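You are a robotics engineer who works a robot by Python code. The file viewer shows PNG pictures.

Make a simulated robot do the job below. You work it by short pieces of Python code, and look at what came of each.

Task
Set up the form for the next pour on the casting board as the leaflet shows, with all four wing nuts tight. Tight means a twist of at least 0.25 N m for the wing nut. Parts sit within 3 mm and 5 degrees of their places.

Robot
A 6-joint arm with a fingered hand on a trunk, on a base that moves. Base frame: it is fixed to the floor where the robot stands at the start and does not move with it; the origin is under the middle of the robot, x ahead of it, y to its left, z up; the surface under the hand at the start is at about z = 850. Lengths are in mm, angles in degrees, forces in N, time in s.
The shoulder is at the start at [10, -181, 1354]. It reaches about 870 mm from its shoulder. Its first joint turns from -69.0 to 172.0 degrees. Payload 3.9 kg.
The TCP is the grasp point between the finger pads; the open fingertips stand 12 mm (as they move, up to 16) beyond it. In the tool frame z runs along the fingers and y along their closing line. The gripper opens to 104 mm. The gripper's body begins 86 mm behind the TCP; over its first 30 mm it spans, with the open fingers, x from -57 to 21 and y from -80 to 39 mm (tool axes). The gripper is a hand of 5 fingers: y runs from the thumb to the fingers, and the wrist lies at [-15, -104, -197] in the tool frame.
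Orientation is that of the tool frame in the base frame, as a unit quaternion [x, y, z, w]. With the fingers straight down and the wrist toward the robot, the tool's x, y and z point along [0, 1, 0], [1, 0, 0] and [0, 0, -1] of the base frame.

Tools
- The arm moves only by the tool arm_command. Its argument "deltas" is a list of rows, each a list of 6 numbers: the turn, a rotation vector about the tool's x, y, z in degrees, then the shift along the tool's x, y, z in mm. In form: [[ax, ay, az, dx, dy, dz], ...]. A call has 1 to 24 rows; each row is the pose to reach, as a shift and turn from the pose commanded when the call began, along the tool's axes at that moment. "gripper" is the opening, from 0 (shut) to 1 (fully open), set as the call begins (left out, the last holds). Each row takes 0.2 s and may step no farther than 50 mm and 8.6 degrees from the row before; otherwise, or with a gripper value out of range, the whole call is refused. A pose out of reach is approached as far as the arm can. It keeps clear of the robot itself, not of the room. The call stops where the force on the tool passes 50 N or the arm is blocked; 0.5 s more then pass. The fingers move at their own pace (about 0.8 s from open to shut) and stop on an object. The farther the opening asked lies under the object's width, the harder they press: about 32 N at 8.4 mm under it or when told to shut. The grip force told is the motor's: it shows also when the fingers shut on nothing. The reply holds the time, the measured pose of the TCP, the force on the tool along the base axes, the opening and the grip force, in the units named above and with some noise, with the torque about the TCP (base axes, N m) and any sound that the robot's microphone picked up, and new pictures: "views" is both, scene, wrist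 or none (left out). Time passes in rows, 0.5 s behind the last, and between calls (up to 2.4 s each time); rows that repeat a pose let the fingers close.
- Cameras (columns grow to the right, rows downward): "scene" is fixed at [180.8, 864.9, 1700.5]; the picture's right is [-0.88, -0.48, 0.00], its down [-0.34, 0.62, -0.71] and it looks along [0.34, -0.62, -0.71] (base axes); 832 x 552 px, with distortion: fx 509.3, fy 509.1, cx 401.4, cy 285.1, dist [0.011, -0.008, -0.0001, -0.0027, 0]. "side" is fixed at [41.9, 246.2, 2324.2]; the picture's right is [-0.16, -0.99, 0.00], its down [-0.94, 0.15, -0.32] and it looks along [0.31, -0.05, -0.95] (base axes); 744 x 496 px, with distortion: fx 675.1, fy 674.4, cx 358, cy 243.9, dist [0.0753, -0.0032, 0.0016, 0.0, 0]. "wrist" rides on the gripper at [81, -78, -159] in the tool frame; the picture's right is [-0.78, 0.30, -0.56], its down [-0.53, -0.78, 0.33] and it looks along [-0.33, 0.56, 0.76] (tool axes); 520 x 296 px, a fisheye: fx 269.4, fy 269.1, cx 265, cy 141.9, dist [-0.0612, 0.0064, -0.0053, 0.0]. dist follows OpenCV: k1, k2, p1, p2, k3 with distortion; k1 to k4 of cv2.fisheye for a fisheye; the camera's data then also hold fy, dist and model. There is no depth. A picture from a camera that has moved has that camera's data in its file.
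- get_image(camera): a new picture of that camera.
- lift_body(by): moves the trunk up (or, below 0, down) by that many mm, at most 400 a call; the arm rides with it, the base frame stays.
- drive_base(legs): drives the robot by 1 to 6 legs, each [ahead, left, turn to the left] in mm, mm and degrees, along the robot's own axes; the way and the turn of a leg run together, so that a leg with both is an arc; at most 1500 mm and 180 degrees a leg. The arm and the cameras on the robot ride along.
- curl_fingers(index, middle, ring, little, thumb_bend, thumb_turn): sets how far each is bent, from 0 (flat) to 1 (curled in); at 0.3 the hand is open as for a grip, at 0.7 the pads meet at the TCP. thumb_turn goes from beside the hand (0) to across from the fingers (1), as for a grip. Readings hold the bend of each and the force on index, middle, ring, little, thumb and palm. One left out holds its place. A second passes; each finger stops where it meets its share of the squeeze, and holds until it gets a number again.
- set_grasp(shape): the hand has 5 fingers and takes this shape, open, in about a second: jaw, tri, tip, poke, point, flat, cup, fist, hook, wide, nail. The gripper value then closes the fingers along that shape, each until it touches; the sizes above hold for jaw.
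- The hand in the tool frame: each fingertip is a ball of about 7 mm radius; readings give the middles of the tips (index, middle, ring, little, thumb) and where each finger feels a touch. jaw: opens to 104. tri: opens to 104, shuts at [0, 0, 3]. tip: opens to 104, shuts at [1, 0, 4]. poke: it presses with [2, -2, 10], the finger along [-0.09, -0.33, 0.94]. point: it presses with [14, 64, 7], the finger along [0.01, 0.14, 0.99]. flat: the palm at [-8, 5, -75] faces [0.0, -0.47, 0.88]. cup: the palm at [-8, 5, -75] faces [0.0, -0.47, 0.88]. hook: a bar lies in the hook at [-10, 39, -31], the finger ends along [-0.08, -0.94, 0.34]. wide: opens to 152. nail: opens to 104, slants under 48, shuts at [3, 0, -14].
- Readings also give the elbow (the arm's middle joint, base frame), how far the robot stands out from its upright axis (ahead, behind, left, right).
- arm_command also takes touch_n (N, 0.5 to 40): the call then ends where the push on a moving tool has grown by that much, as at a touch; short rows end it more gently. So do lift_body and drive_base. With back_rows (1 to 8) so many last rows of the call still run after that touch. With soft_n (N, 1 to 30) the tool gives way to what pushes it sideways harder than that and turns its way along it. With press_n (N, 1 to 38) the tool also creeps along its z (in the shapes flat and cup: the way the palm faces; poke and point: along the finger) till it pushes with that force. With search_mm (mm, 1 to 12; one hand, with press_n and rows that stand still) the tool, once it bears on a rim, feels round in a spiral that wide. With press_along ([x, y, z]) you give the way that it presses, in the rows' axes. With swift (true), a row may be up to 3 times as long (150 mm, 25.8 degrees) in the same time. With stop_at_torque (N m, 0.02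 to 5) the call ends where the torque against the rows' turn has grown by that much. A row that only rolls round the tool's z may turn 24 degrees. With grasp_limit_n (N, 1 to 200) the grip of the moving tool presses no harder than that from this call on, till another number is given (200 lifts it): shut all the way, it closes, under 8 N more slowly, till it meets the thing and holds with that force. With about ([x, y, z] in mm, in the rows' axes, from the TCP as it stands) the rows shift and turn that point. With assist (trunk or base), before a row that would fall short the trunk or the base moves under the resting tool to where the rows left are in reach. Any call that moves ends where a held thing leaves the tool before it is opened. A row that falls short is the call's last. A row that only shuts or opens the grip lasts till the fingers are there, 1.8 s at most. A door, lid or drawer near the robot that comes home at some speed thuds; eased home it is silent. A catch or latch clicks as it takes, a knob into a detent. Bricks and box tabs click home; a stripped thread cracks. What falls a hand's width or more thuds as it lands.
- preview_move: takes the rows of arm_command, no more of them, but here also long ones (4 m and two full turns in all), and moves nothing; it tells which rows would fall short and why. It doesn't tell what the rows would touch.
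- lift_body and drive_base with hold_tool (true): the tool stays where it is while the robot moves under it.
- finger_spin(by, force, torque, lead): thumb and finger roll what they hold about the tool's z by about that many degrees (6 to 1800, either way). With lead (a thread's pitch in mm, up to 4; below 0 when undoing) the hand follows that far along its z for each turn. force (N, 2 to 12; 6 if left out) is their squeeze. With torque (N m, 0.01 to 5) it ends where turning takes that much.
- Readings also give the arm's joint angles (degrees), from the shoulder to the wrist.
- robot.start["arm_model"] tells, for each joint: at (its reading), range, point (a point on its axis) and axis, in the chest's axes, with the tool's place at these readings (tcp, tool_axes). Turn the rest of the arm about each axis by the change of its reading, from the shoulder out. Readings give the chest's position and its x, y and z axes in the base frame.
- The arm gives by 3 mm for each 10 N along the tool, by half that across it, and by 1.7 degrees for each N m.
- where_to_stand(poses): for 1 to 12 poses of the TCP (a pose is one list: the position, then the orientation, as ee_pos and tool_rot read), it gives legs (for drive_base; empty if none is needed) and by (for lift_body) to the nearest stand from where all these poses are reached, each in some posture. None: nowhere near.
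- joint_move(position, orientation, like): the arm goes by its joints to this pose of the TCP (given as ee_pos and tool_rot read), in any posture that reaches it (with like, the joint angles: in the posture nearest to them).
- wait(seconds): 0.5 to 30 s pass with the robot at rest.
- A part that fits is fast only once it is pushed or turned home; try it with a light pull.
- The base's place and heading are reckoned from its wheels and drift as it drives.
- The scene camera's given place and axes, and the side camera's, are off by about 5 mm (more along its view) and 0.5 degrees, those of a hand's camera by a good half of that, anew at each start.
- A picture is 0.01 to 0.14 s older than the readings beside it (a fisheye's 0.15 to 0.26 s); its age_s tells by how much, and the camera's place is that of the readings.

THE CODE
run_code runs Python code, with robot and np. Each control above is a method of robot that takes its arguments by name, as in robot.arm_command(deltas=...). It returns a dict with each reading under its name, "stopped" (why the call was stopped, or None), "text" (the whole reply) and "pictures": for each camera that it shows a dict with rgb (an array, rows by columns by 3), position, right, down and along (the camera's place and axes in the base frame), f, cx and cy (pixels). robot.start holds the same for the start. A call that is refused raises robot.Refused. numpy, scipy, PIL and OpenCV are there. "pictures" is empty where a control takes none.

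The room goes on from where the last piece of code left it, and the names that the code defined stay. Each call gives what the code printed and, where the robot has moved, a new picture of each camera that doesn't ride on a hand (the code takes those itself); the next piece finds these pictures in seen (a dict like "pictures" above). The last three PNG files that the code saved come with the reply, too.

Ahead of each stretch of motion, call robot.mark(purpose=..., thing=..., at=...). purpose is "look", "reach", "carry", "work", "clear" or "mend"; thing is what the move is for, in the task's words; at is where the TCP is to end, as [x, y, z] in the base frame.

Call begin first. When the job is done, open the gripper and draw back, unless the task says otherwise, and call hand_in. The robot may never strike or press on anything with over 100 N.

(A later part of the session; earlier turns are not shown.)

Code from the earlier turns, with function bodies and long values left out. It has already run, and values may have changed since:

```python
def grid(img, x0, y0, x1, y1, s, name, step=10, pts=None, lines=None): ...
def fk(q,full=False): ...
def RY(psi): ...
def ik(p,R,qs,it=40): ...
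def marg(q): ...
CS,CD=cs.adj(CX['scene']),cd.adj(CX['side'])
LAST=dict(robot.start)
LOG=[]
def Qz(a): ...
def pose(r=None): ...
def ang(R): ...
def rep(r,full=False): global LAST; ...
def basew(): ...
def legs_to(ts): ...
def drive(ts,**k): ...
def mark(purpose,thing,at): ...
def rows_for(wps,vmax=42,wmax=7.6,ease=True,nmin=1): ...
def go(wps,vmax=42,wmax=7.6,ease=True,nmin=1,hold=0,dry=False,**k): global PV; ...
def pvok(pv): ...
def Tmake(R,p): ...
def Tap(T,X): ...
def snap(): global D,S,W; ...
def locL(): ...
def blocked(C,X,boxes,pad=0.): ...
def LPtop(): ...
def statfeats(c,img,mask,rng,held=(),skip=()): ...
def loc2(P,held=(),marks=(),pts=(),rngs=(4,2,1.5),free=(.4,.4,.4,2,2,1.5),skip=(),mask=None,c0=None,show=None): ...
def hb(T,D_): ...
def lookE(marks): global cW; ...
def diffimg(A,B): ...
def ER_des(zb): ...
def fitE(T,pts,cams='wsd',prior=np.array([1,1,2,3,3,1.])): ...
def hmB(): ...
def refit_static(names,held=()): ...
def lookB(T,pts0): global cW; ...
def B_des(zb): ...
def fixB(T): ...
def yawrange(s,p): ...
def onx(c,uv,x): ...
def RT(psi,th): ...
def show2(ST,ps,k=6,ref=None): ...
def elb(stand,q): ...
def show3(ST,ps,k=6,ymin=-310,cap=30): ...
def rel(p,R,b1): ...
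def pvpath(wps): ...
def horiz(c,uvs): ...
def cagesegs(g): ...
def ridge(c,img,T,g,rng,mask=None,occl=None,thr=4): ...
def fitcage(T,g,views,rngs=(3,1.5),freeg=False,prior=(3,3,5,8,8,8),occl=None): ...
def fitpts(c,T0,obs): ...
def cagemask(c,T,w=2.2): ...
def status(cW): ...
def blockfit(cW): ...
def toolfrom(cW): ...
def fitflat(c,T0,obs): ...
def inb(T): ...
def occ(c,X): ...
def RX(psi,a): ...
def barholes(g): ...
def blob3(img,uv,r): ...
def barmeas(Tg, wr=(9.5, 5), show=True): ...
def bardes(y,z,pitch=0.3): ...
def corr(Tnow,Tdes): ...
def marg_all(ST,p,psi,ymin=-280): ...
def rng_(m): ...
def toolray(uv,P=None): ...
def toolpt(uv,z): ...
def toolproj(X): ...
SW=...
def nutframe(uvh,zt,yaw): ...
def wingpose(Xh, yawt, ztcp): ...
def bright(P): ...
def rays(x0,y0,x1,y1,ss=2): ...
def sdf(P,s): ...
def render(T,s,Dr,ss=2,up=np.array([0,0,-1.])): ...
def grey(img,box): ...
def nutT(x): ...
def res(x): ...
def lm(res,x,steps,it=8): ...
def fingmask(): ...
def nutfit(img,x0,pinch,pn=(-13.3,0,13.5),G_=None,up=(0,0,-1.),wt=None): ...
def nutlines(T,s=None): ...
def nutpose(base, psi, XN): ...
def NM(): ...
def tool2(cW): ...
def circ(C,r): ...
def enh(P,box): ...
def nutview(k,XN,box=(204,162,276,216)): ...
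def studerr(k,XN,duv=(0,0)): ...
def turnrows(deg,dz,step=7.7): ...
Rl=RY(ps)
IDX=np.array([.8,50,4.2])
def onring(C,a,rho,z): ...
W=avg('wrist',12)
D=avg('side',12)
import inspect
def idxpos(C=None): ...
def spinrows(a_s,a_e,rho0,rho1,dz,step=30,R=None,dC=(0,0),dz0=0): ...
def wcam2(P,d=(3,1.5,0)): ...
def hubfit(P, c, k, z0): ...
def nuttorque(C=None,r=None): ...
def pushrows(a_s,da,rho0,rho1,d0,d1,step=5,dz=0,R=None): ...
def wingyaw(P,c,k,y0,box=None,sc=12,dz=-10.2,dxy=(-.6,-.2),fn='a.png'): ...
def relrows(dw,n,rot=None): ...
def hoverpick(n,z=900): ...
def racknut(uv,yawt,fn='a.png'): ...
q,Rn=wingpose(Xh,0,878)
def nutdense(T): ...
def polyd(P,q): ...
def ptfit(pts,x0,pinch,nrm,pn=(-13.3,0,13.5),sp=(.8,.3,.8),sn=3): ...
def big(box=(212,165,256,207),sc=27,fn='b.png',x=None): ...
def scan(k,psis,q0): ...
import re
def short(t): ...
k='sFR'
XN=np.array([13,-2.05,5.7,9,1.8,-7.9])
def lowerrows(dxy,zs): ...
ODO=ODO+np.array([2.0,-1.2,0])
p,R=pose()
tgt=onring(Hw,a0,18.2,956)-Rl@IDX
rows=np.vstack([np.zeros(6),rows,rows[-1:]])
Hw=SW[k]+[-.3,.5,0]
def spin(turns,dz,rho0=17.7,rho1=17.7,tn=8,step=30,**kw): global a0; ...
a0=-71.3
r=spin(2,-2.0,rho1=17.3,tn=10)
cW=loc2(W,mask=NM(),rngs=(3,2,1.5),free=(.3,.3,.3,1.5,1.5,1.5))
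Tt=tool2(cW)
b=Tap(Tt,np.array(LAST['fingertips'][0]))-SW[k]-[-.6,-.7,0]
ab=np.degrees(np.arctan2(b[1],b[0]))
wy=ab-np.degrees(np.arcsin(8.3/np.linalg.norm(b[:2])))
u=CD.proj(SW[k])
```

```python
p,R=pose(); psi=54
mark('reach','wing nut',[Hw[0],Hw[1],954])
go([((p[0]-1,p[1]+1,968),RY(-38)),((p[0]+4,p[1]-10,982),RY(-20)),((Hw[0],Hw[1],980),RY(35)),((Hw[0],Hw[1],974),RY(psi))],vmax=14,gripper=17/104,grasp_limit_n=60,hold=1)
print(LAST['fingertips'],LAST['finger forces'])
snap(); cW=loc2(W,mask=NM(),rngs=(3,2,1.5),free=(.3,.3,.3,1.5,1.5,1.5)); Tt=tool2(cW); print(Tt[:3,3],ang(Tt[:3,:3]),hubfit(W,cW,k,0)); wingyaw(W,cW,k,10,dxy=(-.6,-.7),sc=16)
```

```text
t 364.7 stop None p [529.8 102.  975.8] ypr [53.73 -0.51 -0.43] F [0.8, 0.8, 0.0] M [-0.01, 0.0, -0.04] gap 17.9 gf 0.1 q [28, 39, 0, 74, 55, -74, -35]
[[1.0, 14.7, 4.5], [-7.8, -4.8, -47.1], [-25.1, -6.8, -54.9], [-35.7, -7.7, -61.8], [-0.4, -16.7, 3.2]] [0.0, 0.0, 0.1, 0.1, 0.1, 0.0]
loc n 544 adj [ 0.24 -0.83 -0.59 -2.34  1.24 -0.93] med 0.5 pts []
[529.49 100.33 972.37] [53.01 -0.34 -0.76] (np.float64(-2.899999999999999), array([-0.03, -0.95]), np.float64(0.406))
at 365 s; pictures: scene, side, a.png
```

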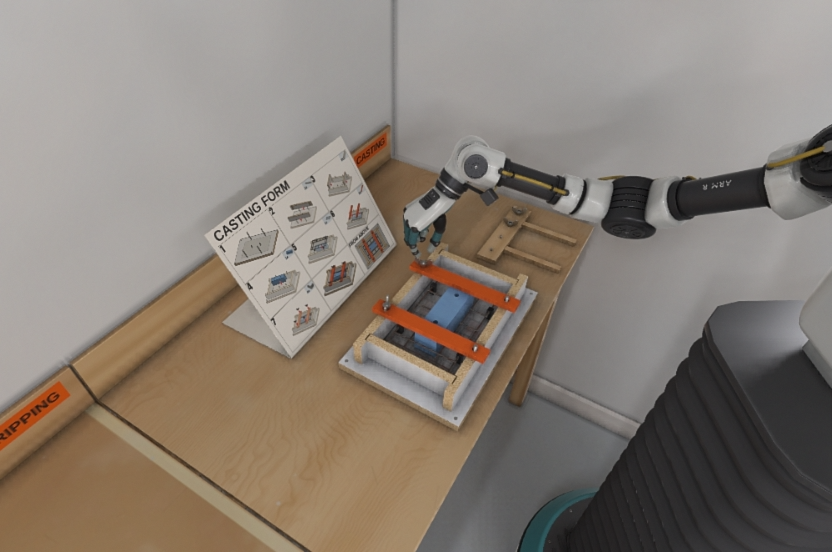

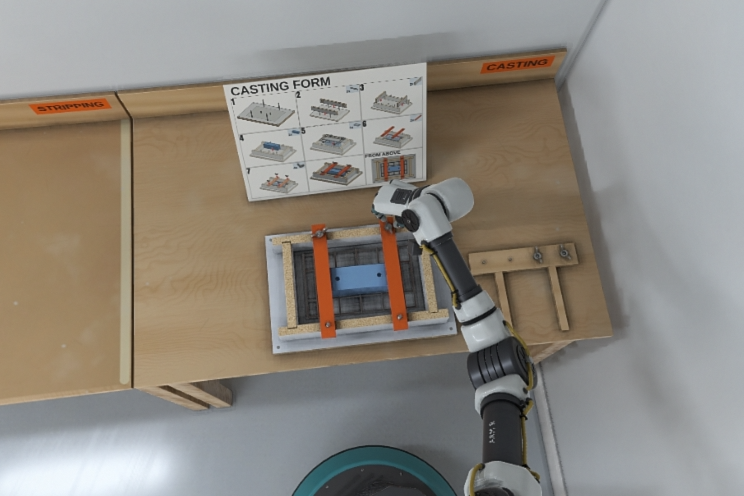

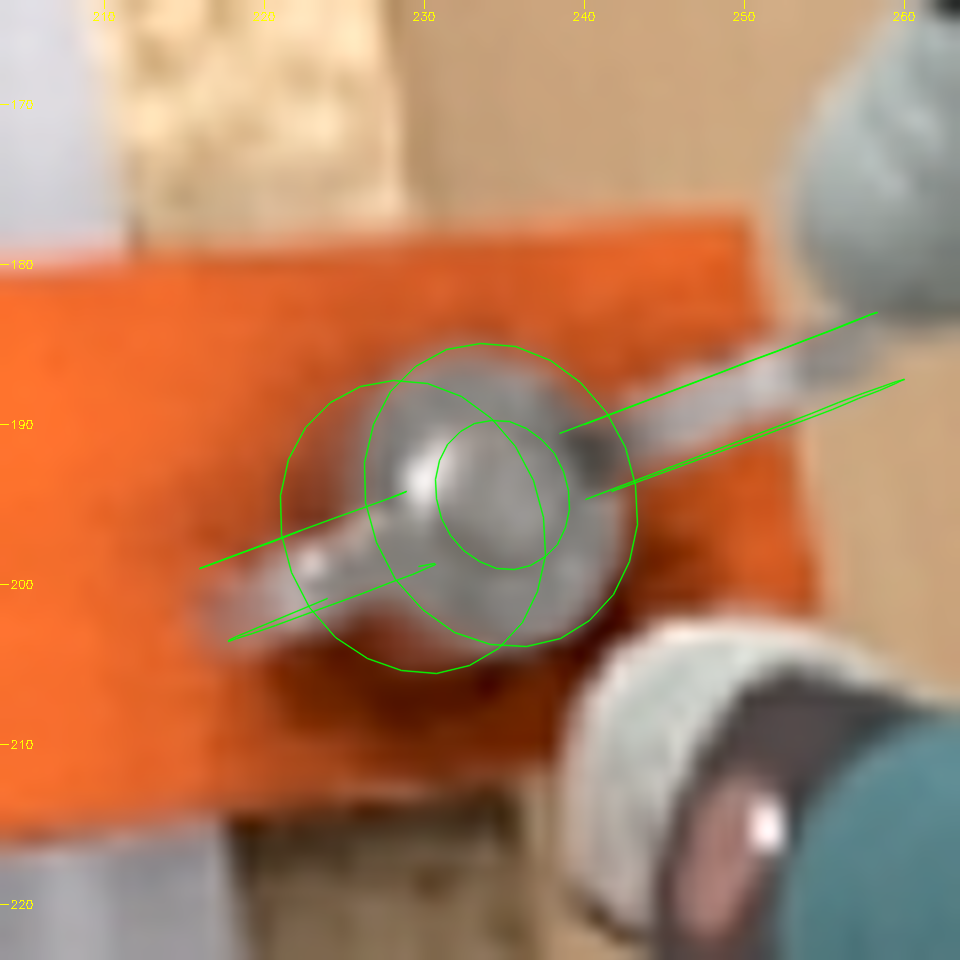

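```python
def pinrows(dw,dpsi):
    p,R=pose(); rows=[]
    for u,w in ((.1,.6),(.28,1),(.5,1),(.72,1),(.9,1),(1,1)):
        rows.append([0,0,float(-dpsi*w)]+[float(v) for v in (R.T@np.array([dw[0]*w,dw[1]*w,dw[2]*u])).round(3)])
    return rows
Xh=toolpt((233.8,194.6),Tt[2,3]-941.5); print(Xh,Tap(Tt,Xh))
dw=Tap(Tt,Xh)-Tt[:3,3]; dw[2]=950.3-Tt[2,3]; print(dw)
r=rep(robot.arm_command(deltas=pinrows(dw,6),touch_n=3)); print(r['fingertips'],r['finger forces'])
snap(); cW=loc2(W,mask=NM(),rngs=(3,2,1.5),free=(.3,.3,.3,1.5,1.5,1.5)); Tt=tool2(cW); print(Tt[:3,3],ang(Tt[:3,:3])); wingyaw(W,cW,k,13,dxy=(-.6,-.7),sc=16)
```

```text
[ 5.23  1.5  30.87] [526.63 104.49 941.43]
[ -2.86   4.16 -22.07]
t 366.3 stop None p [525.7 106.  956.2] ypr [59.93 -0.2  -0.3 ] F [-0.6, 0.0, 0.4] M [0.01, 0.02, 0.03] gap 17.9 gf 0.1 q [30, 37, 0, 69, 57, -75, -44]
[[1.0, 14.7, 4.5], [-7.8, -4.8, -47.1], [-25.1, -6.8, -54.9], [-35.7, -7.7, -61.8], [-0.4, -16.7, 3.2]] [0.1, 0.0, 0.0, 0.0, 0.1, 0.0]
loc n 496 adj [-0.27 -0.32  0.27 -2.92  3.34 -2.46] med 0.5 pts []
[525.47 105.89 951.22] [60.18 -0.27 -0.5 ]
at 366 s; pictures: scene, side, a.png
```

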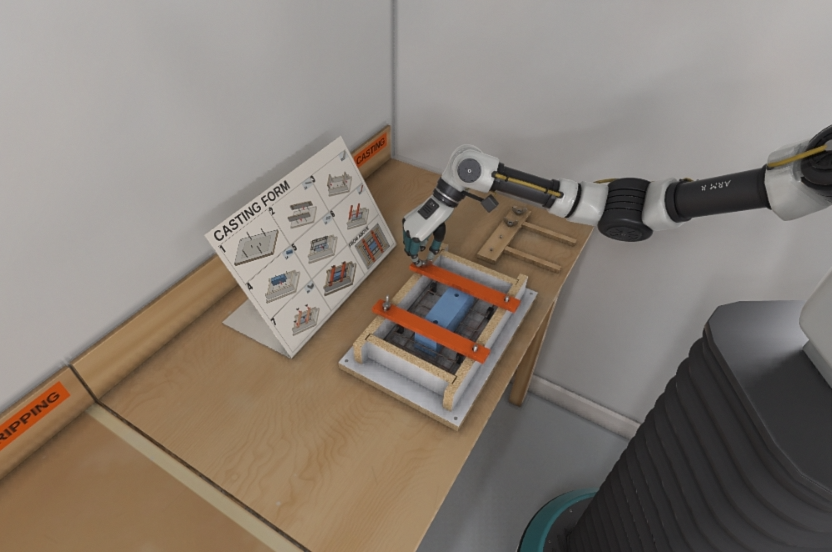

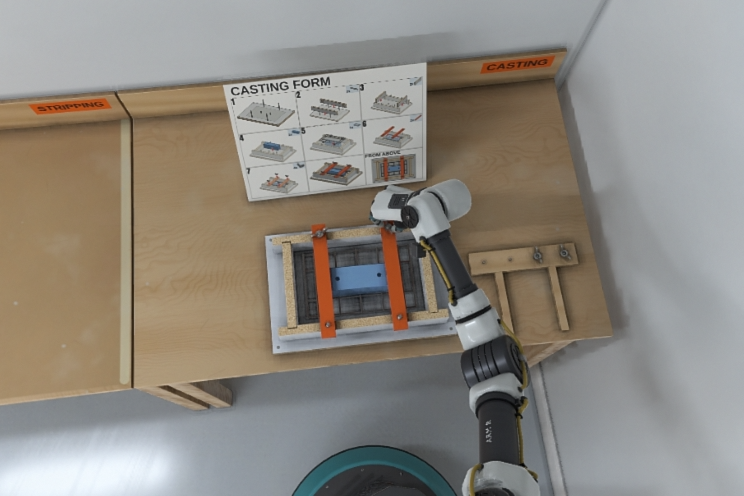

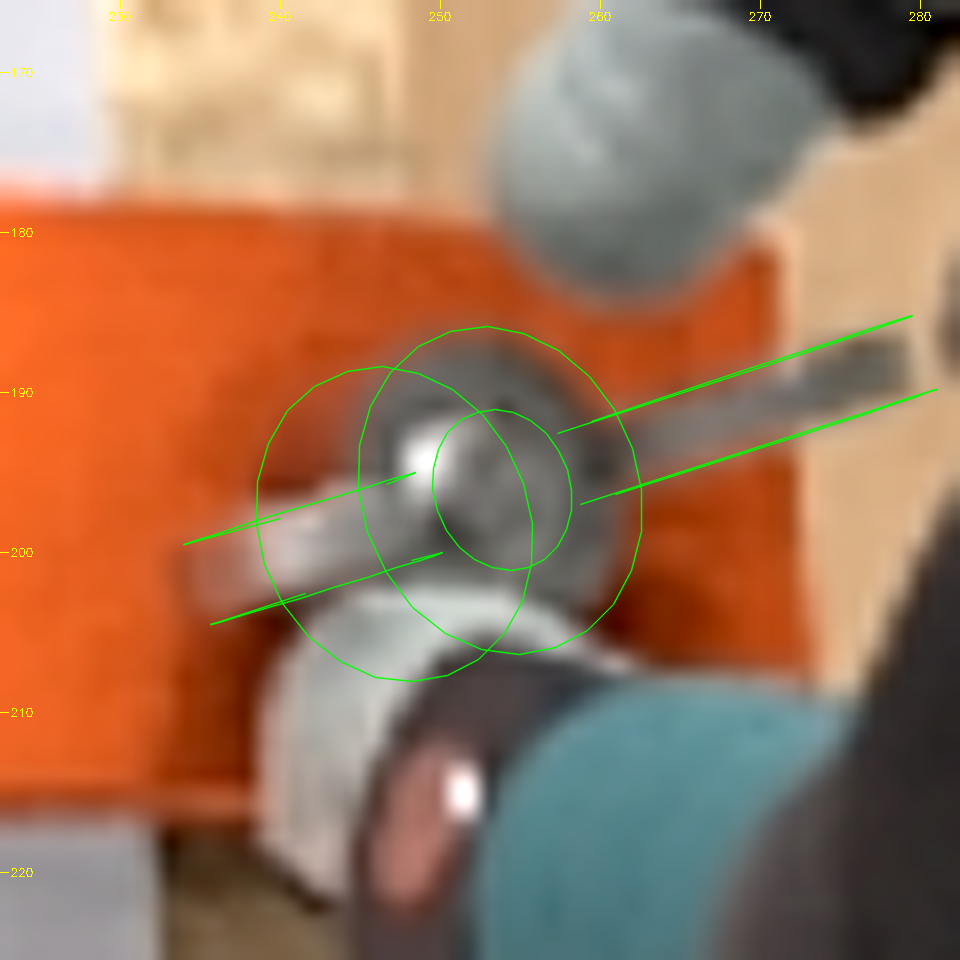

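```python
def twistrows(dw,angs):
    p,R=pose(); d=R.T@np.array(dw,float); return [[0,0,float(a)]+[float(v) for v in (d*min(1,(i+1)/2)).round(3)] for i,a in enumerate(angs)]
mark('work','wing nut',[Hw[0],Hw[1],954])
rows=twistrows((1.3,-1.3,-1.2),list(range(7,64,7))+list(range(67,124,4)))
print(len(rows),short(robot.preview_move(deltas=rows)['text']))
r=rep(robot.arm_command(deltas=rows,stop_at_torque=.35)); print(r['fingertips'],r['finger forces'],r.get('touch')); nuttorque()
snap(); cW=loc2(W,mask=NM(),rngs=(3,2,1.5),free=(.3,.3,.3,1.5,1.5,1.5)); Tt=tool2(cW); print(Tt[:3,3],ang(Tt[:3,:3])); wingyaw(W,cW,k,-55,dxy=(-.6,-.7),sc=16)
```

```text
24 ok
t 372.0 stop stopped in row 17: the torque grew by the amount asked; the commanded pose is now the measured one p [530.1 107.2 954.4] ypr [-31.4    0.19  -0.81] F [4.1, 3.6, -0.6] M [0.08, -0.04, 0.24] gap 16.4 gf 0.6 q [27, 18, 0, 74, -14, -80, 56]
[[2.3, 14.5, 4.0], [-7.6, -4.5, -49.3], [-25.1, -6.8, -57.8], [-35.8, -8.1, -63.1], [-6.7, -14.0, 2.1]] [11.7, 0.0, 0.0, 0.0, 6.5, 0.1] [[-2.7, 13.2, 7.2], None, None, None, [-1.7, -14.8, 0.6]]
torque sensor 0.242 by touch 0.07585655343080536 ball a -14.2 rho 16.5 z 950.6 tip [2.3, 14.5, 4.0] touch [-2.7, 13.2, 7.2] ff 11.7
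loc n 223 adj [ 0.28  0.14 -0.31 -1.08  0.39 -1.55] med 0.45 pts []
[529.07 105.47 950.19] [-31.73   0.64  -0.74]
at 372 s; pictures: scene, side, a.png
```

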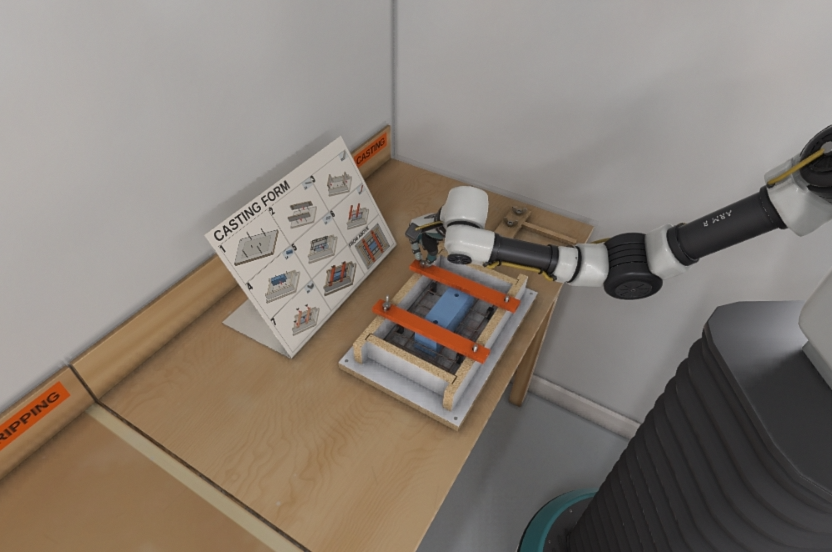

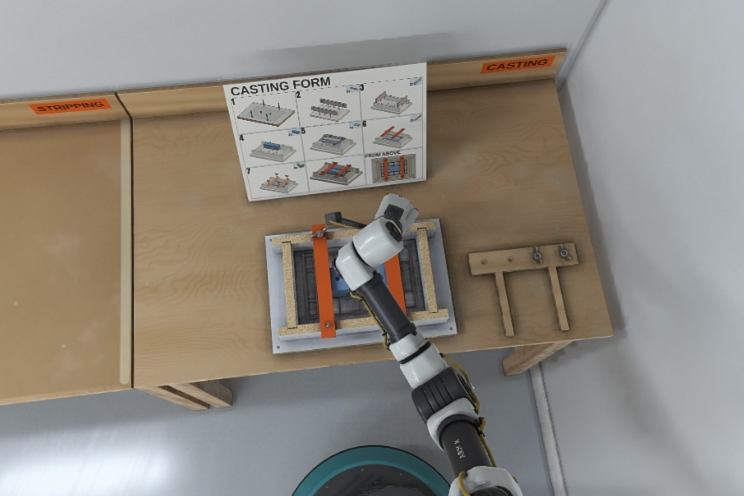

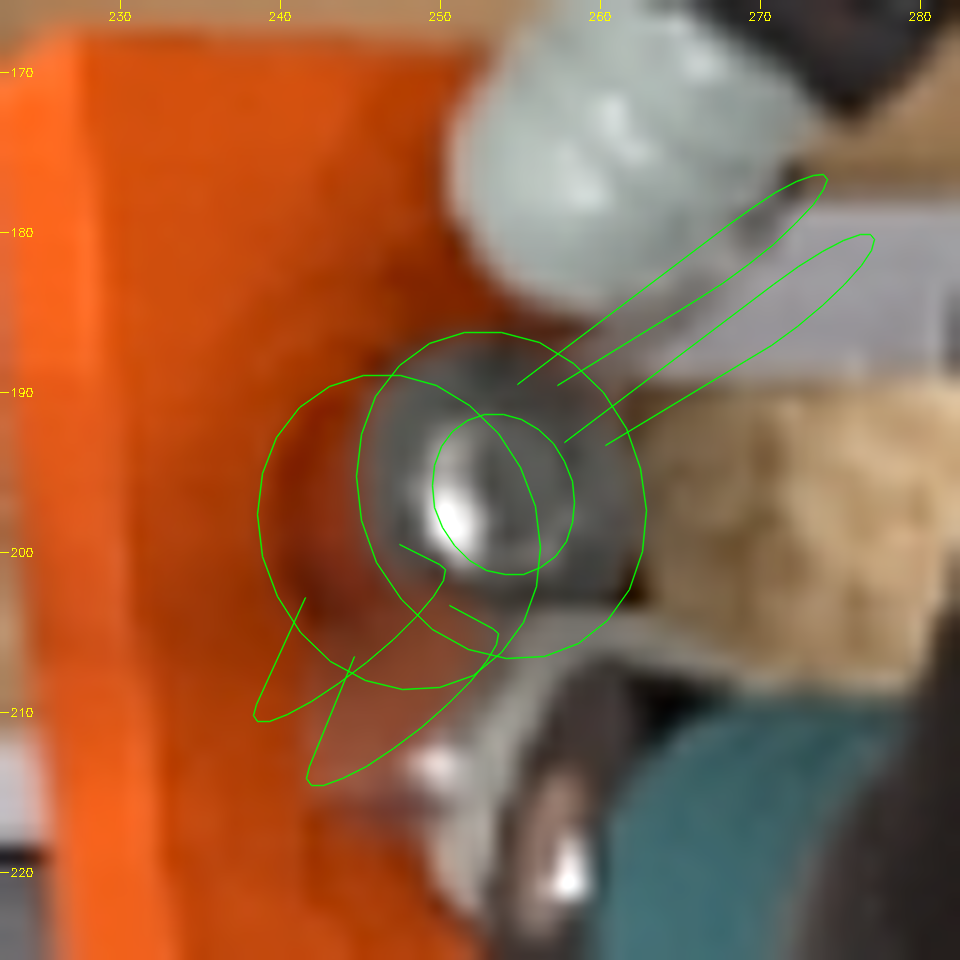

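```python
rows=twistrows((0,0,0),[4,8,12,15,15,15])
r=rep(robot.arm_command(deltas=rows,stop_at_torque=.25)); print(r['fingertips'],r['finger forces'],r.get('touch')); nuttorque()
snap(); cW=loc2(W,mask=NM(),rngs=(3,2,1.5),free=(.3,.3,.3,1.5,1.5,1.5)); Tt=tool2(cW); print(Tt[:3,3],ang(Tt[:3,:3])); wingyaw(W,cW,k,-55,dxy=(-.6,-.7),sc=16)
```

```text
t 374.1 stop None p [529.8 107.3 954.9] ypr [-45.97   0.17  -1.04] F [5.6, 1.0, -2.2] M [0.12, -0.06, 0.39] gap 16.1 gf 0.3 q [31, 16, 0, 67, -21, -84, 69]
[[2.3, 14.5, 4.0], [-7.6, -4.5, -49.3], [-25.1, -6.8, -57.8], [-35.8, -8.1, -63.1], [-9.8, -13.8, 1.6]] [14.6, 0.0, 0.0, 0.0, 10.0, 0.0] [[-2.2, 15.3, 8.1], None, None, None, [-3.7, -15.2, 0.0]]
torque sensor 0.383 by touch 0.07228506663410467 ball a -27.4 rho 15.7 z 951.1 tip [2.3, 14.5, 4.0] touch [-2.2, 15.3, 8.1] ff 14.6
loc n 202 adj [ 0.09  0.38  0.15  0.16  2.15 -2.1 ] med 0.54 pts []
[529.74 106.52 950.81] [-45.71   0.72  -0.99]
at 374 s; pictures: scene, side, a.png
```

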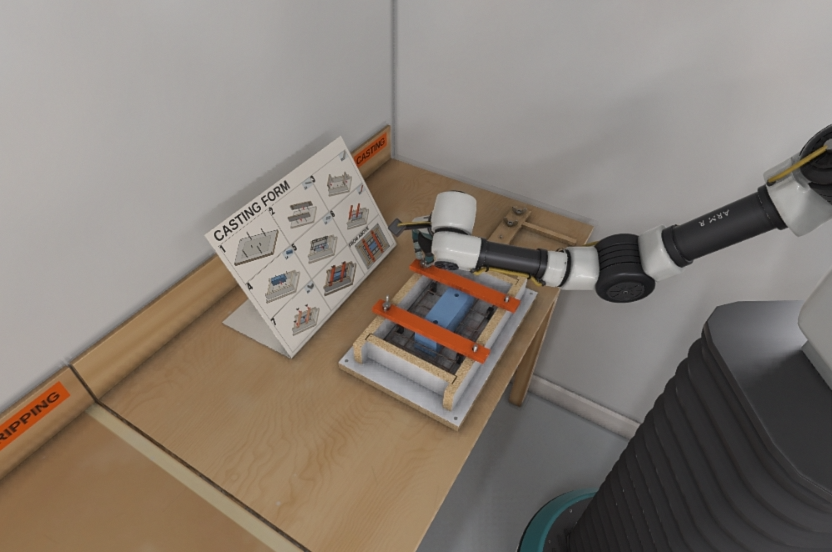

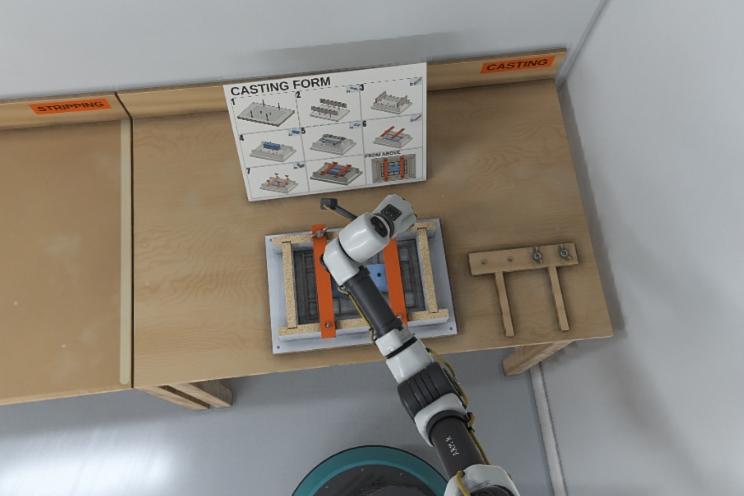

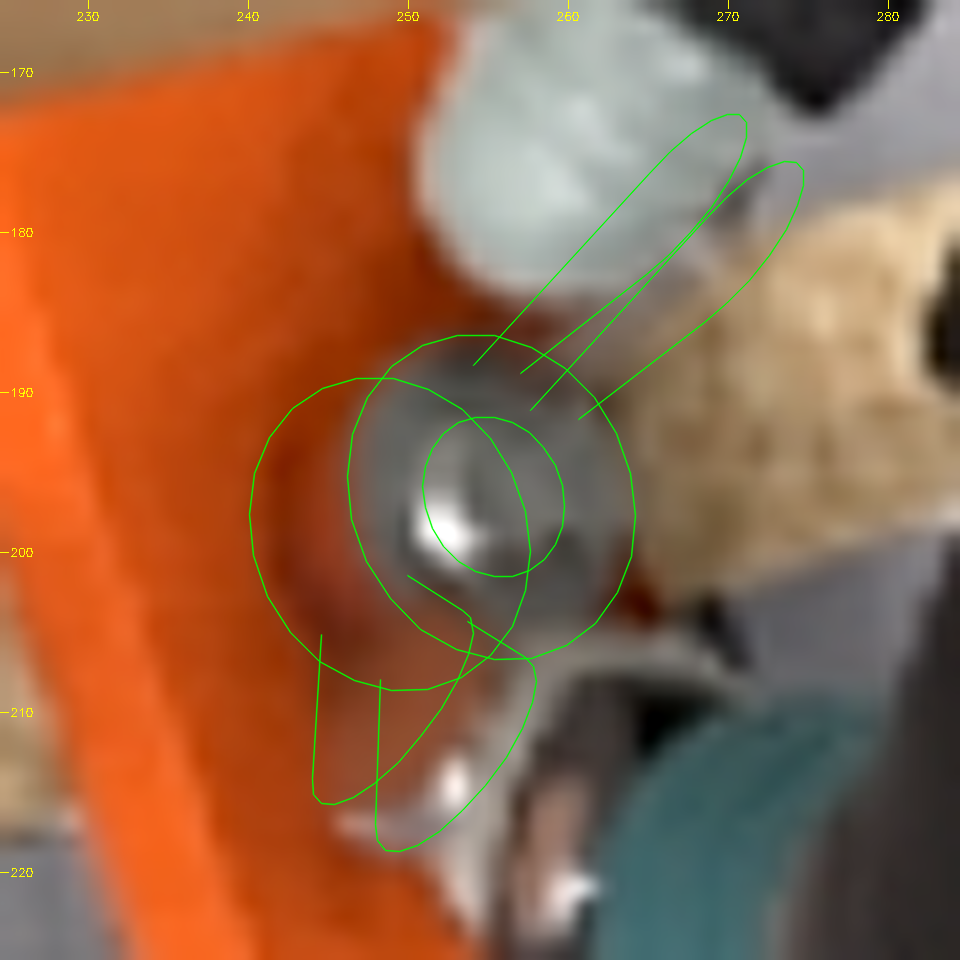

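```python
print(sorted({tuple(np.round(l['robot x, y, heading'],-1)) for l in LOG}))
def chain(base,poses,q0):
    Tc=Tmake(Qz(base[2]),[base[0],base[1],0])@Tmake(np.eye(3),[-27,0,1353.5-5]); Ti=np.linalg.inv(Tc); q=np.array(q0,float); m=99;ed=999;ey=999;q2=-99;q4=999
    for p,R in poses:
        q,ok=ik(Tap(Ti,p),Ti[:3,:3]@R,q)
        if not ok: return None
        e=Tap(Tc,fk(q,True)[2])[2]; m=min(m,marg(q)); ed=min(ed,np.hypot(e[0]-base[0],e[1]-base[1])); ey=min(ey,e[1]); q2=max(q2,q[1]); q4=min(q4,q[3])
    return np.array([m,ed,ey,q2,q4]).round()
def studposes(k,hi=66,lo=-55):
    P=[]
    for psi in np.linspace(10,lo,3): P.append((SW[k]+[0,0,12],RY(psi)))
    for a in (0,90,180,270): P.append((onring(SW[k],a,19,955)-Rl@IDX,Rl))
    for psi in np.linspace(-45,hi,5): P.append(nutpose(SW[k],psi,XN))
    return P
res=[]
for bx in (-220,-260,-300,-340):
  for by in (60,120,180,240):
    for h in (0,15,30):
        b=(bx,by,h); q0=[20,25,0,85,0,-85,40]
        a=chain(b,studposes('sNR'),q0); c=chain(b,studposes('sNL'),q0); d=chain(b,[hoverpick('n3',878),hoverpick('n3',960),hoverpick('n4',878),hoverpick('n4',960)],[15,45,0,55,10,-90,100])
        if d is not None and a is not None: print(b,'NR',a,'NL',c,'rack',d)
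```

```text
[(np.float64(-160.0), np.float64(240.0), np.float64(30.0)), (np.float64(-140.0), np.float64(340.0), np.float64(30.0)), (np.float64(-140.0), np.float64(500.0), np.float64(10.0)), (np.float64(-100.0), np.float64(310.0), np.float64(30.0)), (np.float64(-90.0), np.float64(340.0), np.float64(30.0)), (np.float64(-50.0), np.float64(500.0), np.float64(0.0)), (np.float64(20.0), np.float64(1000.0), np.float64(20.0)), (np.float64(30.0), np.float64(50.0), np.float64(30.0)), (np.float64(50.0), np.float64(400.0), np.float64(30.0)), (np.float64(50.0), np.float64(420.0), np.float64(20.0))]
(-220, 60, 30) NR [  10.  142. -130.   29.   71.] NL [  4. 160.  26.   6.  30.] rack [  28.  366. -237.   53.   51.]
(-220, 120, 15) NR [  2. 120. -44.  17.  67.] NL None rack [  20.  371. -134.   36.   22.]
(-220, 120, 30) NR [  16.  140. -148.   43.   81.] NL [  6. 151.  33.  14.  50.] rack [  31.  386. -217.   61.   49.]
(-220, 180, 15) NR [  8. 118. -46.  28.  75.] NL None rack [   6.  392. -101.   42.    8.]
(-220, 180, 30) NR [  23.  153. -164.   57.   88.] NL [  9. 149.  29.  24.  64.] rack [  33.  406. -182.   67.   44.]
(-220, 240, 30) NR [  13.  191. -168.   74.   95.] NL [ 14. 149.  15.  36.  75.] rack [  28.  425. -129.   70.   30.]
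(-260, 60, 30) NR [  15.  184. -117.   30.   62.] NL None rack [  27.  390. -196.   49.   29.]
(-260, 120, 30) NR [  21.  181. -124.   41.   72.] NL [ 11. 192.  36.  17.  38.] rack [  22.  407. -167.   55.   24.]
at 374 s; pictures: none, as the robot has not moved
```

```python
# calibrate self-collision distance with previews from here
b0=basew(); print(b0)
pre=[((530,107,990),RY(-30))]
def firstbad(t):
    m=re.search(r'row (\d+): ([^;]*);',t); return (int(m.group(1)),m.group(2)) if m and t.startswith('would') else None
for nm,k_,psis in (('NR',"sNR",range(5,-61,-4)),('NL','sNL',range(50,0,-3))):
    P=[(SW[k_]+[0,0,12],RY(a)) for a in psis]; path=pre+[((430,170,990),RY(psis[0])),(SW[k_]+[0,0,45],RY(psis[0]))]+P
    fb=firstbad(pvpath(path)); print(nm,fb)
    if fb:
        i=fb[0]-4
        for j in (i-1,i): print(psis[j],chain(b0,[P[j]],[0,15,0,115,0,-85,40]))
out=[]
for bx in (-230,-270,-310,-350):
  for by in (20,70,120,170,220,270):
    for h in (30,40,50,60):
        b=(bx,by,h); q0=[15,35,0,85,0,-85,40]
        a=chain(b,studposes('sNR'),q0); c=chain(b,studposes('sNL'),q0)
        d=chain(b,[hoverpick('n4',878),hoverpick('n4',960)],[15,55,0,55,10,-90,100])
        okA=a is not None and a[0]>=6 and a[1]>=205 and a[3]<=72; okC=c is not None and c[0]>=6 and c[1]>=205 and c[3]<=72 and c[4]>=20
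        if okA or okC: print(b,'NR',a if okA else '-','NL',c if okC else '-','n4',d)
```

```text
[-163.58  242.93   29.97]
NR None
NL (15, "the arm would meet the robot's body")
20 [ 31. 173. 137.   8. 111.]
17 [ 30. 167. 144.   7. 111.]
(-230, 20, 50) NR - NL [ 28. 215. -55.  38.  43.] n4 None
(-230, 20, 60) NR - NL [  24.  248. -113.   56.   56.] n4 None
(-230, 70, 50) NR - NL [ 27. 213. -69.  47.  58.] n4 None
(-230, 70, 60) NR - NL [  20.  250. -134.   69.   70.] n4 None
(-230, 120, 50) NR - NL [ 24. 215. -89.  58.  71.] n4 None
(-270, 20, 40) NR [  32.  216. -170.   50.   63.] NL - n4 [  33.  410. -262.   71.   53.]
(-270, 20, 50) NR [  23.  240. -241.   71.   74.] NL [ 26. 250. -46.  41.  31.] n4 None
(-270, 20, 60) NR - NL [ 28. 279. -99.  58.  48.] n4 None
(-270, 70, 40) NR [  30.  213. -183.   60.   72.] NL [ 28. 223.  -5.  34.  33.] n4 [  32.  425. -245.   78.   50.]
(-270, 70, 50) NR - NL [ 31. 248. -56.  49.  49.] n4 None
(-270, 70, 60) NR - NL [  24.  282. -117.   70.   62.] n4 None
(-270, 120, 40) NR [  22.  219. -193.   72.   80.] NL [ 31. 221.  -8.  41.  49.] n4 [  27.  437. -218.   83.   43.]
(-270, 120, 50) NR - NL [ 28. 250. -71.  59.  62.] n4 None
(-270, 170, 40) NR - NL [ 33. 223. -17.  50.  61.] n4 [  25.  446. -178.   87.   32.]
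(-270, 170, 50) NR - NL [ 24. 246. -86.  71.  72.] n4 None
(-270, 220, 30) NR [  25.  219. -124.   70.   82.] NL - n4 None
(-270, 220, 40) NR - NL [ 31. 220. -28.  60.  70.] n4 None
(-270, 270, 40) NR - NL [ 24. 226. -37.  72.  78.] n4 None
(-310, 20, 30) NR [ 28. 230. -99.  35.  37.] NL - n4 None
(-310, 20, 40) NR [  36.  250. -148.   50.   52.] NL - n4 [  26.  421. -207.   66.   28.]
(-310, 20, 50) NR [  29.  272. -212.   69.   64.] NL - n4 [  21.  441. -272.   87.   45.]
(-310, 20, 60) NR - NL [ 27. 308. -79.  59.  35.] n4 None
(-310, 70, 30) NR [ 31. 231. -95.  42.  50.] NL - n4 None
(-310, 70, 40) NR [  34.  248. -154.   59.   62.] NL - n4 [  17.  435. -182.   71.   19.]
(-310, 70, 50) NR - NL [ 31. 280. -36.  50.  36.] n4 [  10.  450. -242.   94.   39.]
(-310, 70, 60) NR - NL [ 28. 310. -93.  69.  51.] n4 None
(-310, 120, 30) NR [ 36. 229. -92.  49.  59.] NL - n4 None
(-310, 120, 40) NR [  30.  253. -157.   68.   70.] NL [ 34. 256.   8.  42.  36.] n4 None
(-310, 120, 50) NR - NL [ 32. 281. -46.  59.  51.] n4 [   3.  456. -198.   97.   26.]
(-310, 170, 30) NR [ 38. 235. -87.  57.  66.] NL [ 28. 237.  53.  35.  34.] n4 None
(-310, 170, 40) NR - NL [ 37. 257.   6.  50.  50.] n4 None
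(-310, 170, 50) NR - NL [ 29. 278. -56.  69.  62.] n4 None
(-310, 220, 30) NR [ 34. 250. -91.  65.  72.] NL [ 32. 238.  59.  42.  47.] n4 None
(-310, 220, 40) NR - NL [ 35. 255.   2.  58.  60.] n4 None
(-310, 270, 30) NR [ 28. 277. -89.  72.  75.] NL [ 36. 236.  63.  49.  56.] n4 None
(-310, 270, 40) NR - NL [ 31. 260.   0.  68.  68.] n4 None
(-350, 20, 30) NR [ 10. 266. -84.  35.  12.] NL - n4 None
(-350, 20, 40) NR [  35.  282. -122.   49.   37.] NL - n4 None
(-350, 20, 50) NR [  32.  302. -178.   67.   53.] NL - n4 None
(-350, 70, 30) NR [ 31. 266. -74.  42.  33.] NL - n4 None
(-350, 70, 40) NR [  37.  281. -121.   57.   50.] NL - n4 None
(-350, 70, 60) NR - NL [ 31. 334. -62.  68.  37.] n4 None
(-350, 120, 30) NR [ 39. 264. -64.  48.  45.] NL - n4 None
(-350, 120, 40) NR [  35.  284. -125.   65.   59.] NL - n4 None
(-350, 120, 50) NR - NL [ 34. 309. -16.  58.  36.] n4 None
(-350, 170, 30) NR [ 41. 268. -60.  54.  53.] NL - n4 None
(-350, 170, 40) NR [  30.  296. -130.   72.   66.] NL [ 32. 288.  33.  49.  34.] n4 None
(-350, 170, 50) NR - NL [ 33. 308. -21.  66.  50.] n4 None
(-350, 220, 30) NR [ 40. 279. -57.  60.  59.] NL [ 27. 272.  81.  41.  29.] n4 None
(-350, 220, 40) NR - NL [ 38. 287.  36.  56.  47.] n4 None
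(-350, 270, 30) NR [ 37. 299. -48.  67.  59.] NL [ 39. 270.  92.  48.  42.] n4 None
(-350, 270, 40) NR - NL [ 36. 290.  31.  64.  56.] n4 None
at 374 s; pictures: scene, side
```

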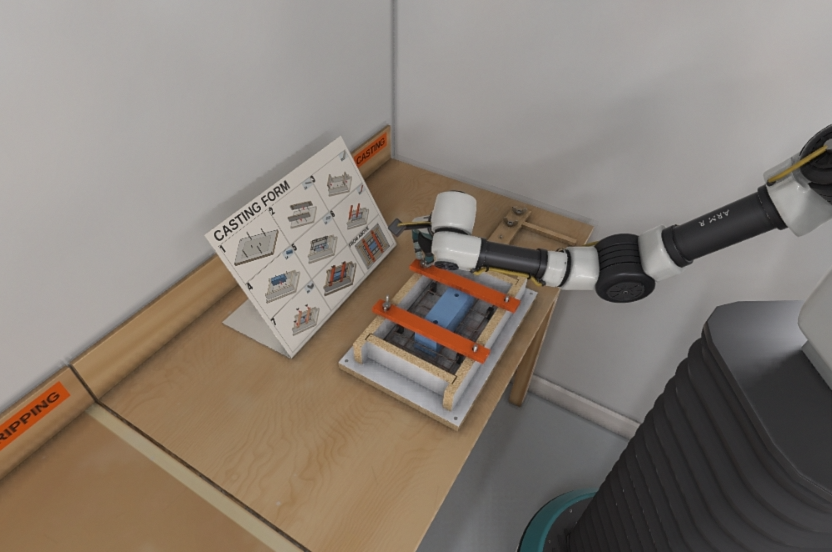

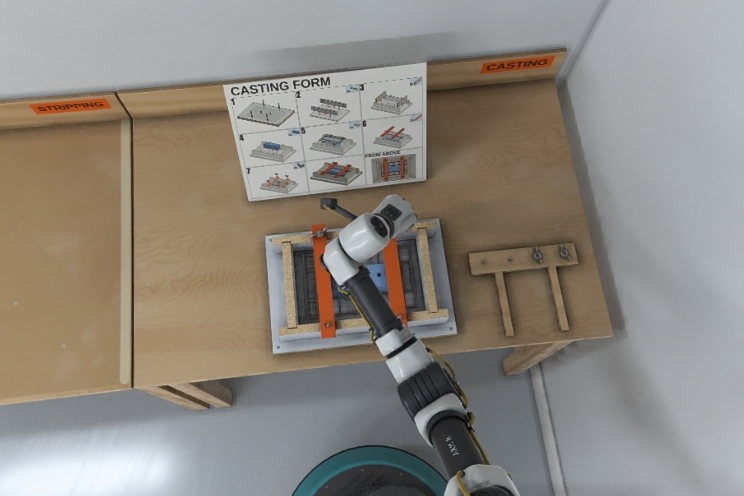

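```python
print('here n3',chain(b0,[hoverpick('n3',878),hoverpick('n3',960)],[15,55,0,55,10,-90,100]),'n4',chain(b0,[hoverpick('n4',878),hoverpick('n4',960)],[15,55,0,55,10,-90,100]))
for bx in (-260,-280):
  for by in (90,120,150):
    for h in (33,36,39):
        b=(bx,by,h); q0=[15,35,0,85,0,-85,40]
        a=chain(b,studposes('sNR'),q0); c=chain(b,studposes('sNL'),q0)
        d=chain(b,[hoverpick('n3',878),hoverpick('n3',960)],[15,55,0,55,10,-90,100]); e=chain(b,[hoverpick('n4',878),hoverpick('n4',960)],[15,55,0,55,10,-90,100])
        print(b,'NR',a,'NL',c,'n3',d,'n4',e)
print(robot.where_to_stand(poses=[[-1100,200,1100,0.707,-0.707,0,0]])['text'])
```

```text
here n3 [  19.  430. -161.   85.   61.] n4 None
(-260, 90, 33) NR [  31.  187. -141.   51.   70.] NL [ 22. 199.  22.  26.  32.] n3 [  30.  400. -130.   57.   34.] n4 [  41.  410. -201.   67.   43.]
(-260, 90, 36) NR [  32.  194. -164.   57.   73.] NL [ 24. 204.  10.  30.  38.] n3 [  29.  403. -145.   62.   39.] n4 [  38.  418. -221.   73.   47.]
(-260, 90, 39) NR [  28.  202. -188.   63.   76.] NL [ 27. 212.  -3.  35.  42.] n3 [  27.  409. -164.   67.   44.] n4 [  29.  428. -244.   80.   51.]
(-260, 120, 33) NR [  33.  188. -147.   57.   75.] NL [ 23. 198.  24.  31.  43.] n3 [  29.  408. -117.   60.   31.] n4 [  37.  419. -185.   70.   39.]
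(-260, 120, 36) NR [  28.  197. -171.   64.   78.] NL [ 26. 205.  10.  35.  47.] n3 [  30.  412. -134.   65.   37.] n4 [  37.  426. -205.   76.   44.]
(-260, 120, 39) NR [  22.  206. -194.   71.   81.] NL [ 29. 210.  -6.  39.  51.] n3 [  28.  417. -153.   71.   42.] n4 [  26.  435. -227.   84.   48.]
(-260, 150, 33) NR [  28.  194. -152.   64.   79.] NL [ 25. 196.  23.  35.  51.] n3 [  25.  418. -102.   63.   27.] n4 [  31.  428. -165.   73.   33.]
(-260, 150, 36) NR [  23.  204. -175.   71.   82.] NL [ 28. 202.   7.  40.  54.] n3 [  31.  420. -119.   68.   33.] n4 [  36.  433. -185.   79.   38.]
(-260, 150, 39) NR [  16.  216. -197.   79.   85.] NL [ 30. 209. -11.  45.  58.] n3 [  28.  425. -139.   74.   38.] n4 [  23.  441. -206.   86.   42.]
(-280, 90, 33) NR [  33.  206. -130.   51.   66.] NL [ 21. 218.  24.  28.  23.] n3 [  11.  417. -109.   56.   13.] n4 [  28.  417. -175.   65.   30.]
(-280, 90, 36) NR [  33.  213. -151.   56.   69.] NL [ 26. 223.  14.  31.  30.] n3 [  21.  416. -122.   60.   23.] n4 [  34.  421. -193.   70.   36.]
(-280, 90, 39) NR [  31.  220. -173.   62.   72.] NL [ 29. 230.   2.  36.  35.] n3 [  28.  417. -137.   65.   30.] n4 [  38.  427. -213.   76.   40.]
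(-280, 120, 33) NR [  35.  207. -133.   56.   70.] NL [ 25. 217.  28.  31.  35.] n3 None n4 [  21.  428. -157.   67.   23.]
(-280, 120, 36) NR [  32.  215. -155.   62.   73.] NL [ 28. 223.  15.  36.  40.] n3 [  16.  425. -108.   63.   18.] n4 [  28.  430. -174.   73.   30.]
(-280, 120, 39) NR [  26.  225. -177.   69.   76.] NL [ 31. 228.   1.  40.  45.] n3 [  25.  425. -123.   68.   27.] n4 [  33.  434. -194.   78.   35.]
(-280, 150, 33) NR [  32.  212. -135.   62.   74.] NL [ 27. 215.  29.  36.  45.] n3 None n4 None
(-280, 150, 36) NR [  27.  222. -157.   69.   77.] NL [ 30. 221.  14.  40.  49.] n3 None n4 [  17.  440. -152.   75.   19.]
(-280, 150, 39) NR [  20.  234. -179.   76.   81.] NL [ 33. 227.  -2.  45.  53.] n3 [  17.  435. -107.   70.   19.] n4 [  25.  442. -171.   80.   27.]
legs: [[-150.0, 225.0, 0.0], [0.0, 0.0, -60.0]]
by: 0.0
at 374 s; pictures: scene, side
```

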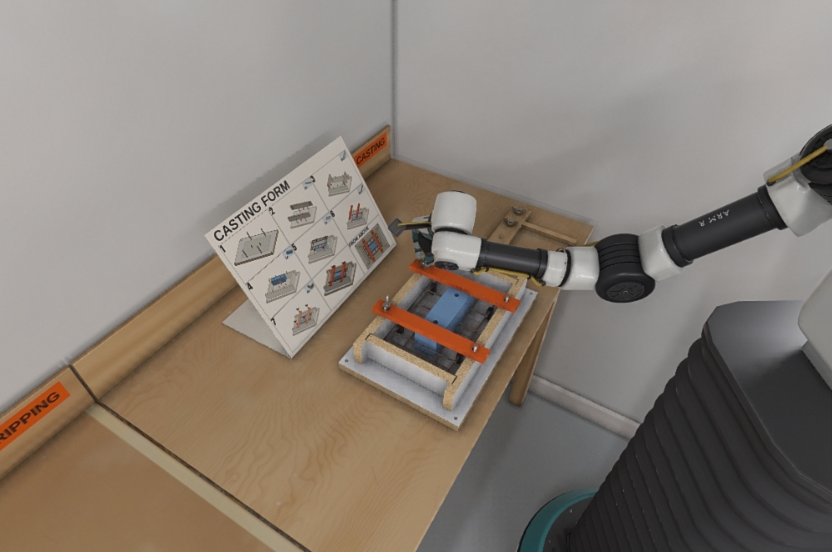

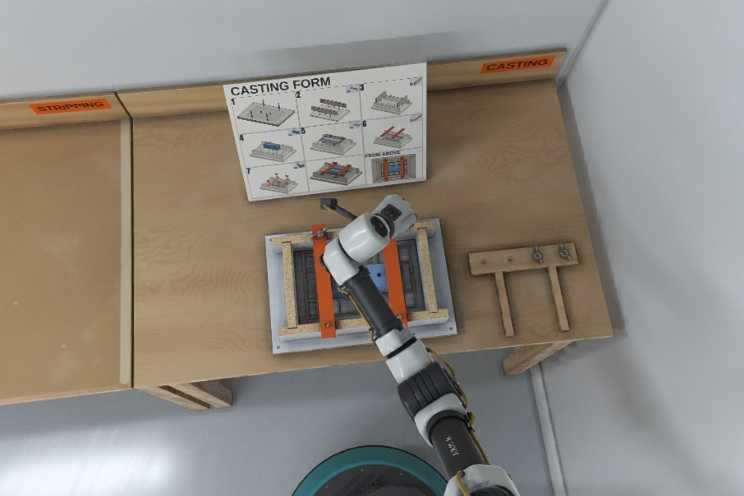

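```python
mark('clear','wing nut',[527,105,992])
rows=[[0,0,-10,0,0,0],[0,0,-22,0,0,0],[0,0,-31,0,0,-4],[0,0,-32,0,0,-17],[0,0,-30,0,0,-32],[0,0,-26,0,0,-38]]
r=rep(robot.arm_command(deltas=rows,gripper=22/104))
snap(); cW=loc2(W,mask=NM(),rngs=(3,2,1.5),free=(.3,.3,.3,1.5,1.5,1.5)); wingyaw(W,cW,'sFR',-58,fn='b.png')
assert r['stopped'] is None and pose()[0][2]>986
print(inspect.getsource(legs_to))
q,R=hoverpick('n3'); mark('reach','wing nut',[q[0],q[1],878])
print(legs_to([(-265,100,35)]))
drive([(-265,100,35)])
snap(); cW=loc2(W,mask=NM(),show='c.png'); Tt=tool2(cW); print(Tt[:3,3],ang(Tt[:3,:3]))
```

```text
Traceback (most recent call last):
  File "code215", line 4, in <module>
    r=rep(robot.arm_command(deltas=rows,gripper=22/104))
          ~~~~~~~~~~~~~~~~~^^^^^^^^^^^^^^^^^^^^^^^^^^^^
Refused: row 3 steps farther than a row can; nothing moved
at 374 s; pictures: scene, side
```

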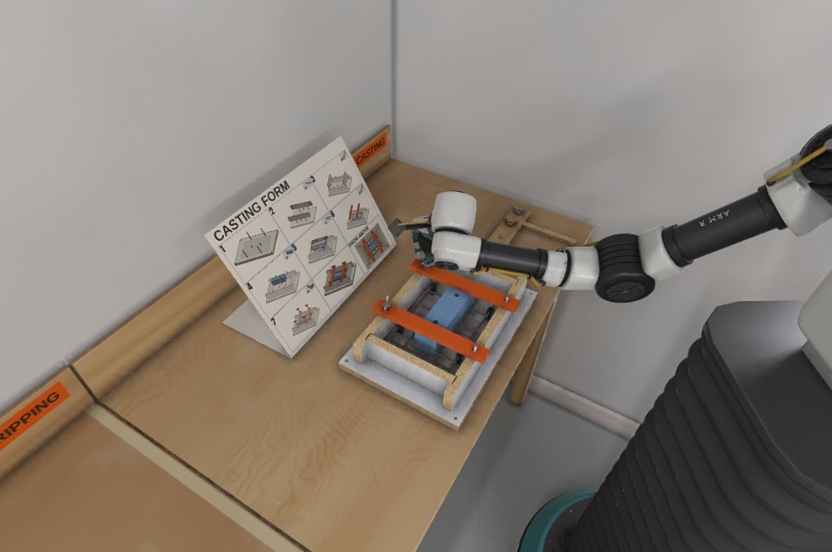

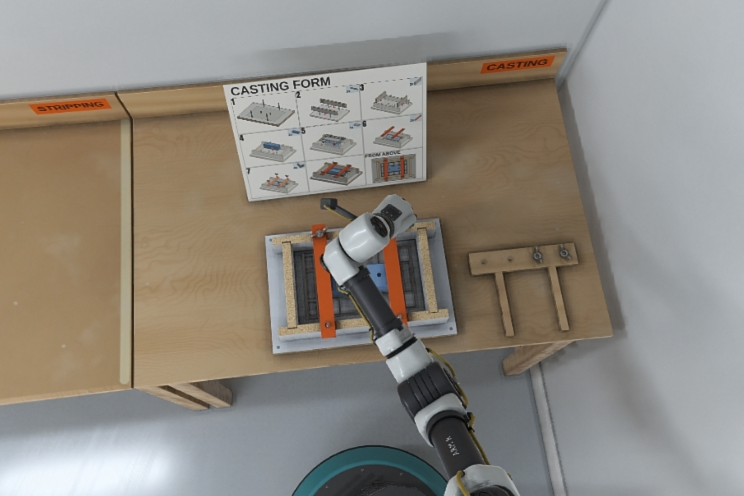

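```python
mark('clear','wing nut',[527,105,992])
rows=[[0,0,-11,0,0,0],[0,0,-24,0,0,0],[0,0,-31,0,0,-4],[0,0,-32,0,0,-17],[0,0,-30,0,0,-32],[0,0,-26,0,0,-38]]
r=rep(robot.arm_command(deltas=rows,gripper=22/104))
snap(); cW=loc2(W,mask=NM(),rngs=(3,2,1.5),free=(.3,.3,.3,1.5,1.5,1.5)); wingyaw(W,cW,'sFR',-58,fn='b.png')
assert r['stopped'] is None and pose()[0][2]>986
q,R=hoverpick('n3'); mark('reach','wing nut',[q[0],q[1],878])
print(legs_to([(-265,100,35)]))
drive([(-265,100,35)])
snap(); cW=loc2(W,mask=NM(),show='c.png'); Tt=tool2(cW); print(Tt[:3,3],ang(Tt[:3,:3]))
```

```text
t 376.1 stop None p [527.8 106.9 992.5] ypr [-20.74  -0.12  -0.64] F [-0.5, -0.2, -0.2] M [-0.02, 0.01, 0.02] gap 22.1 gf 0.0 q [26, 22, 0, 83, -6, -82, 45]
loc n 308 adj [-0.78  0.57  0.78  2.33  4.26 -2.34] med 0.37 pts []
[[-162.4, -66.1, 5.0]]
t 378.3 stop None p [434.4  23.7 993.5] ypr [-16.    -0.16  -0.55] F [0.6, 1.2, 0.0] M [0.03, 0.0, 0.02] gap 22.1 gf 0.0 q [26, 22, 0, 83, -6, -82, 45]
legs [[-162.4, -66.1, 5.0]] base [-263.34  101.62   34.37]
loc n 449 adj [-0.38  0.14 -0.12 -1.75  2.47  0.27] med 0.6 pts []
[434.91  21.7  987.68] [-15.82   0.17  -0.88]
at 378 s; pictures: scene, side, b.png, c.png
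```

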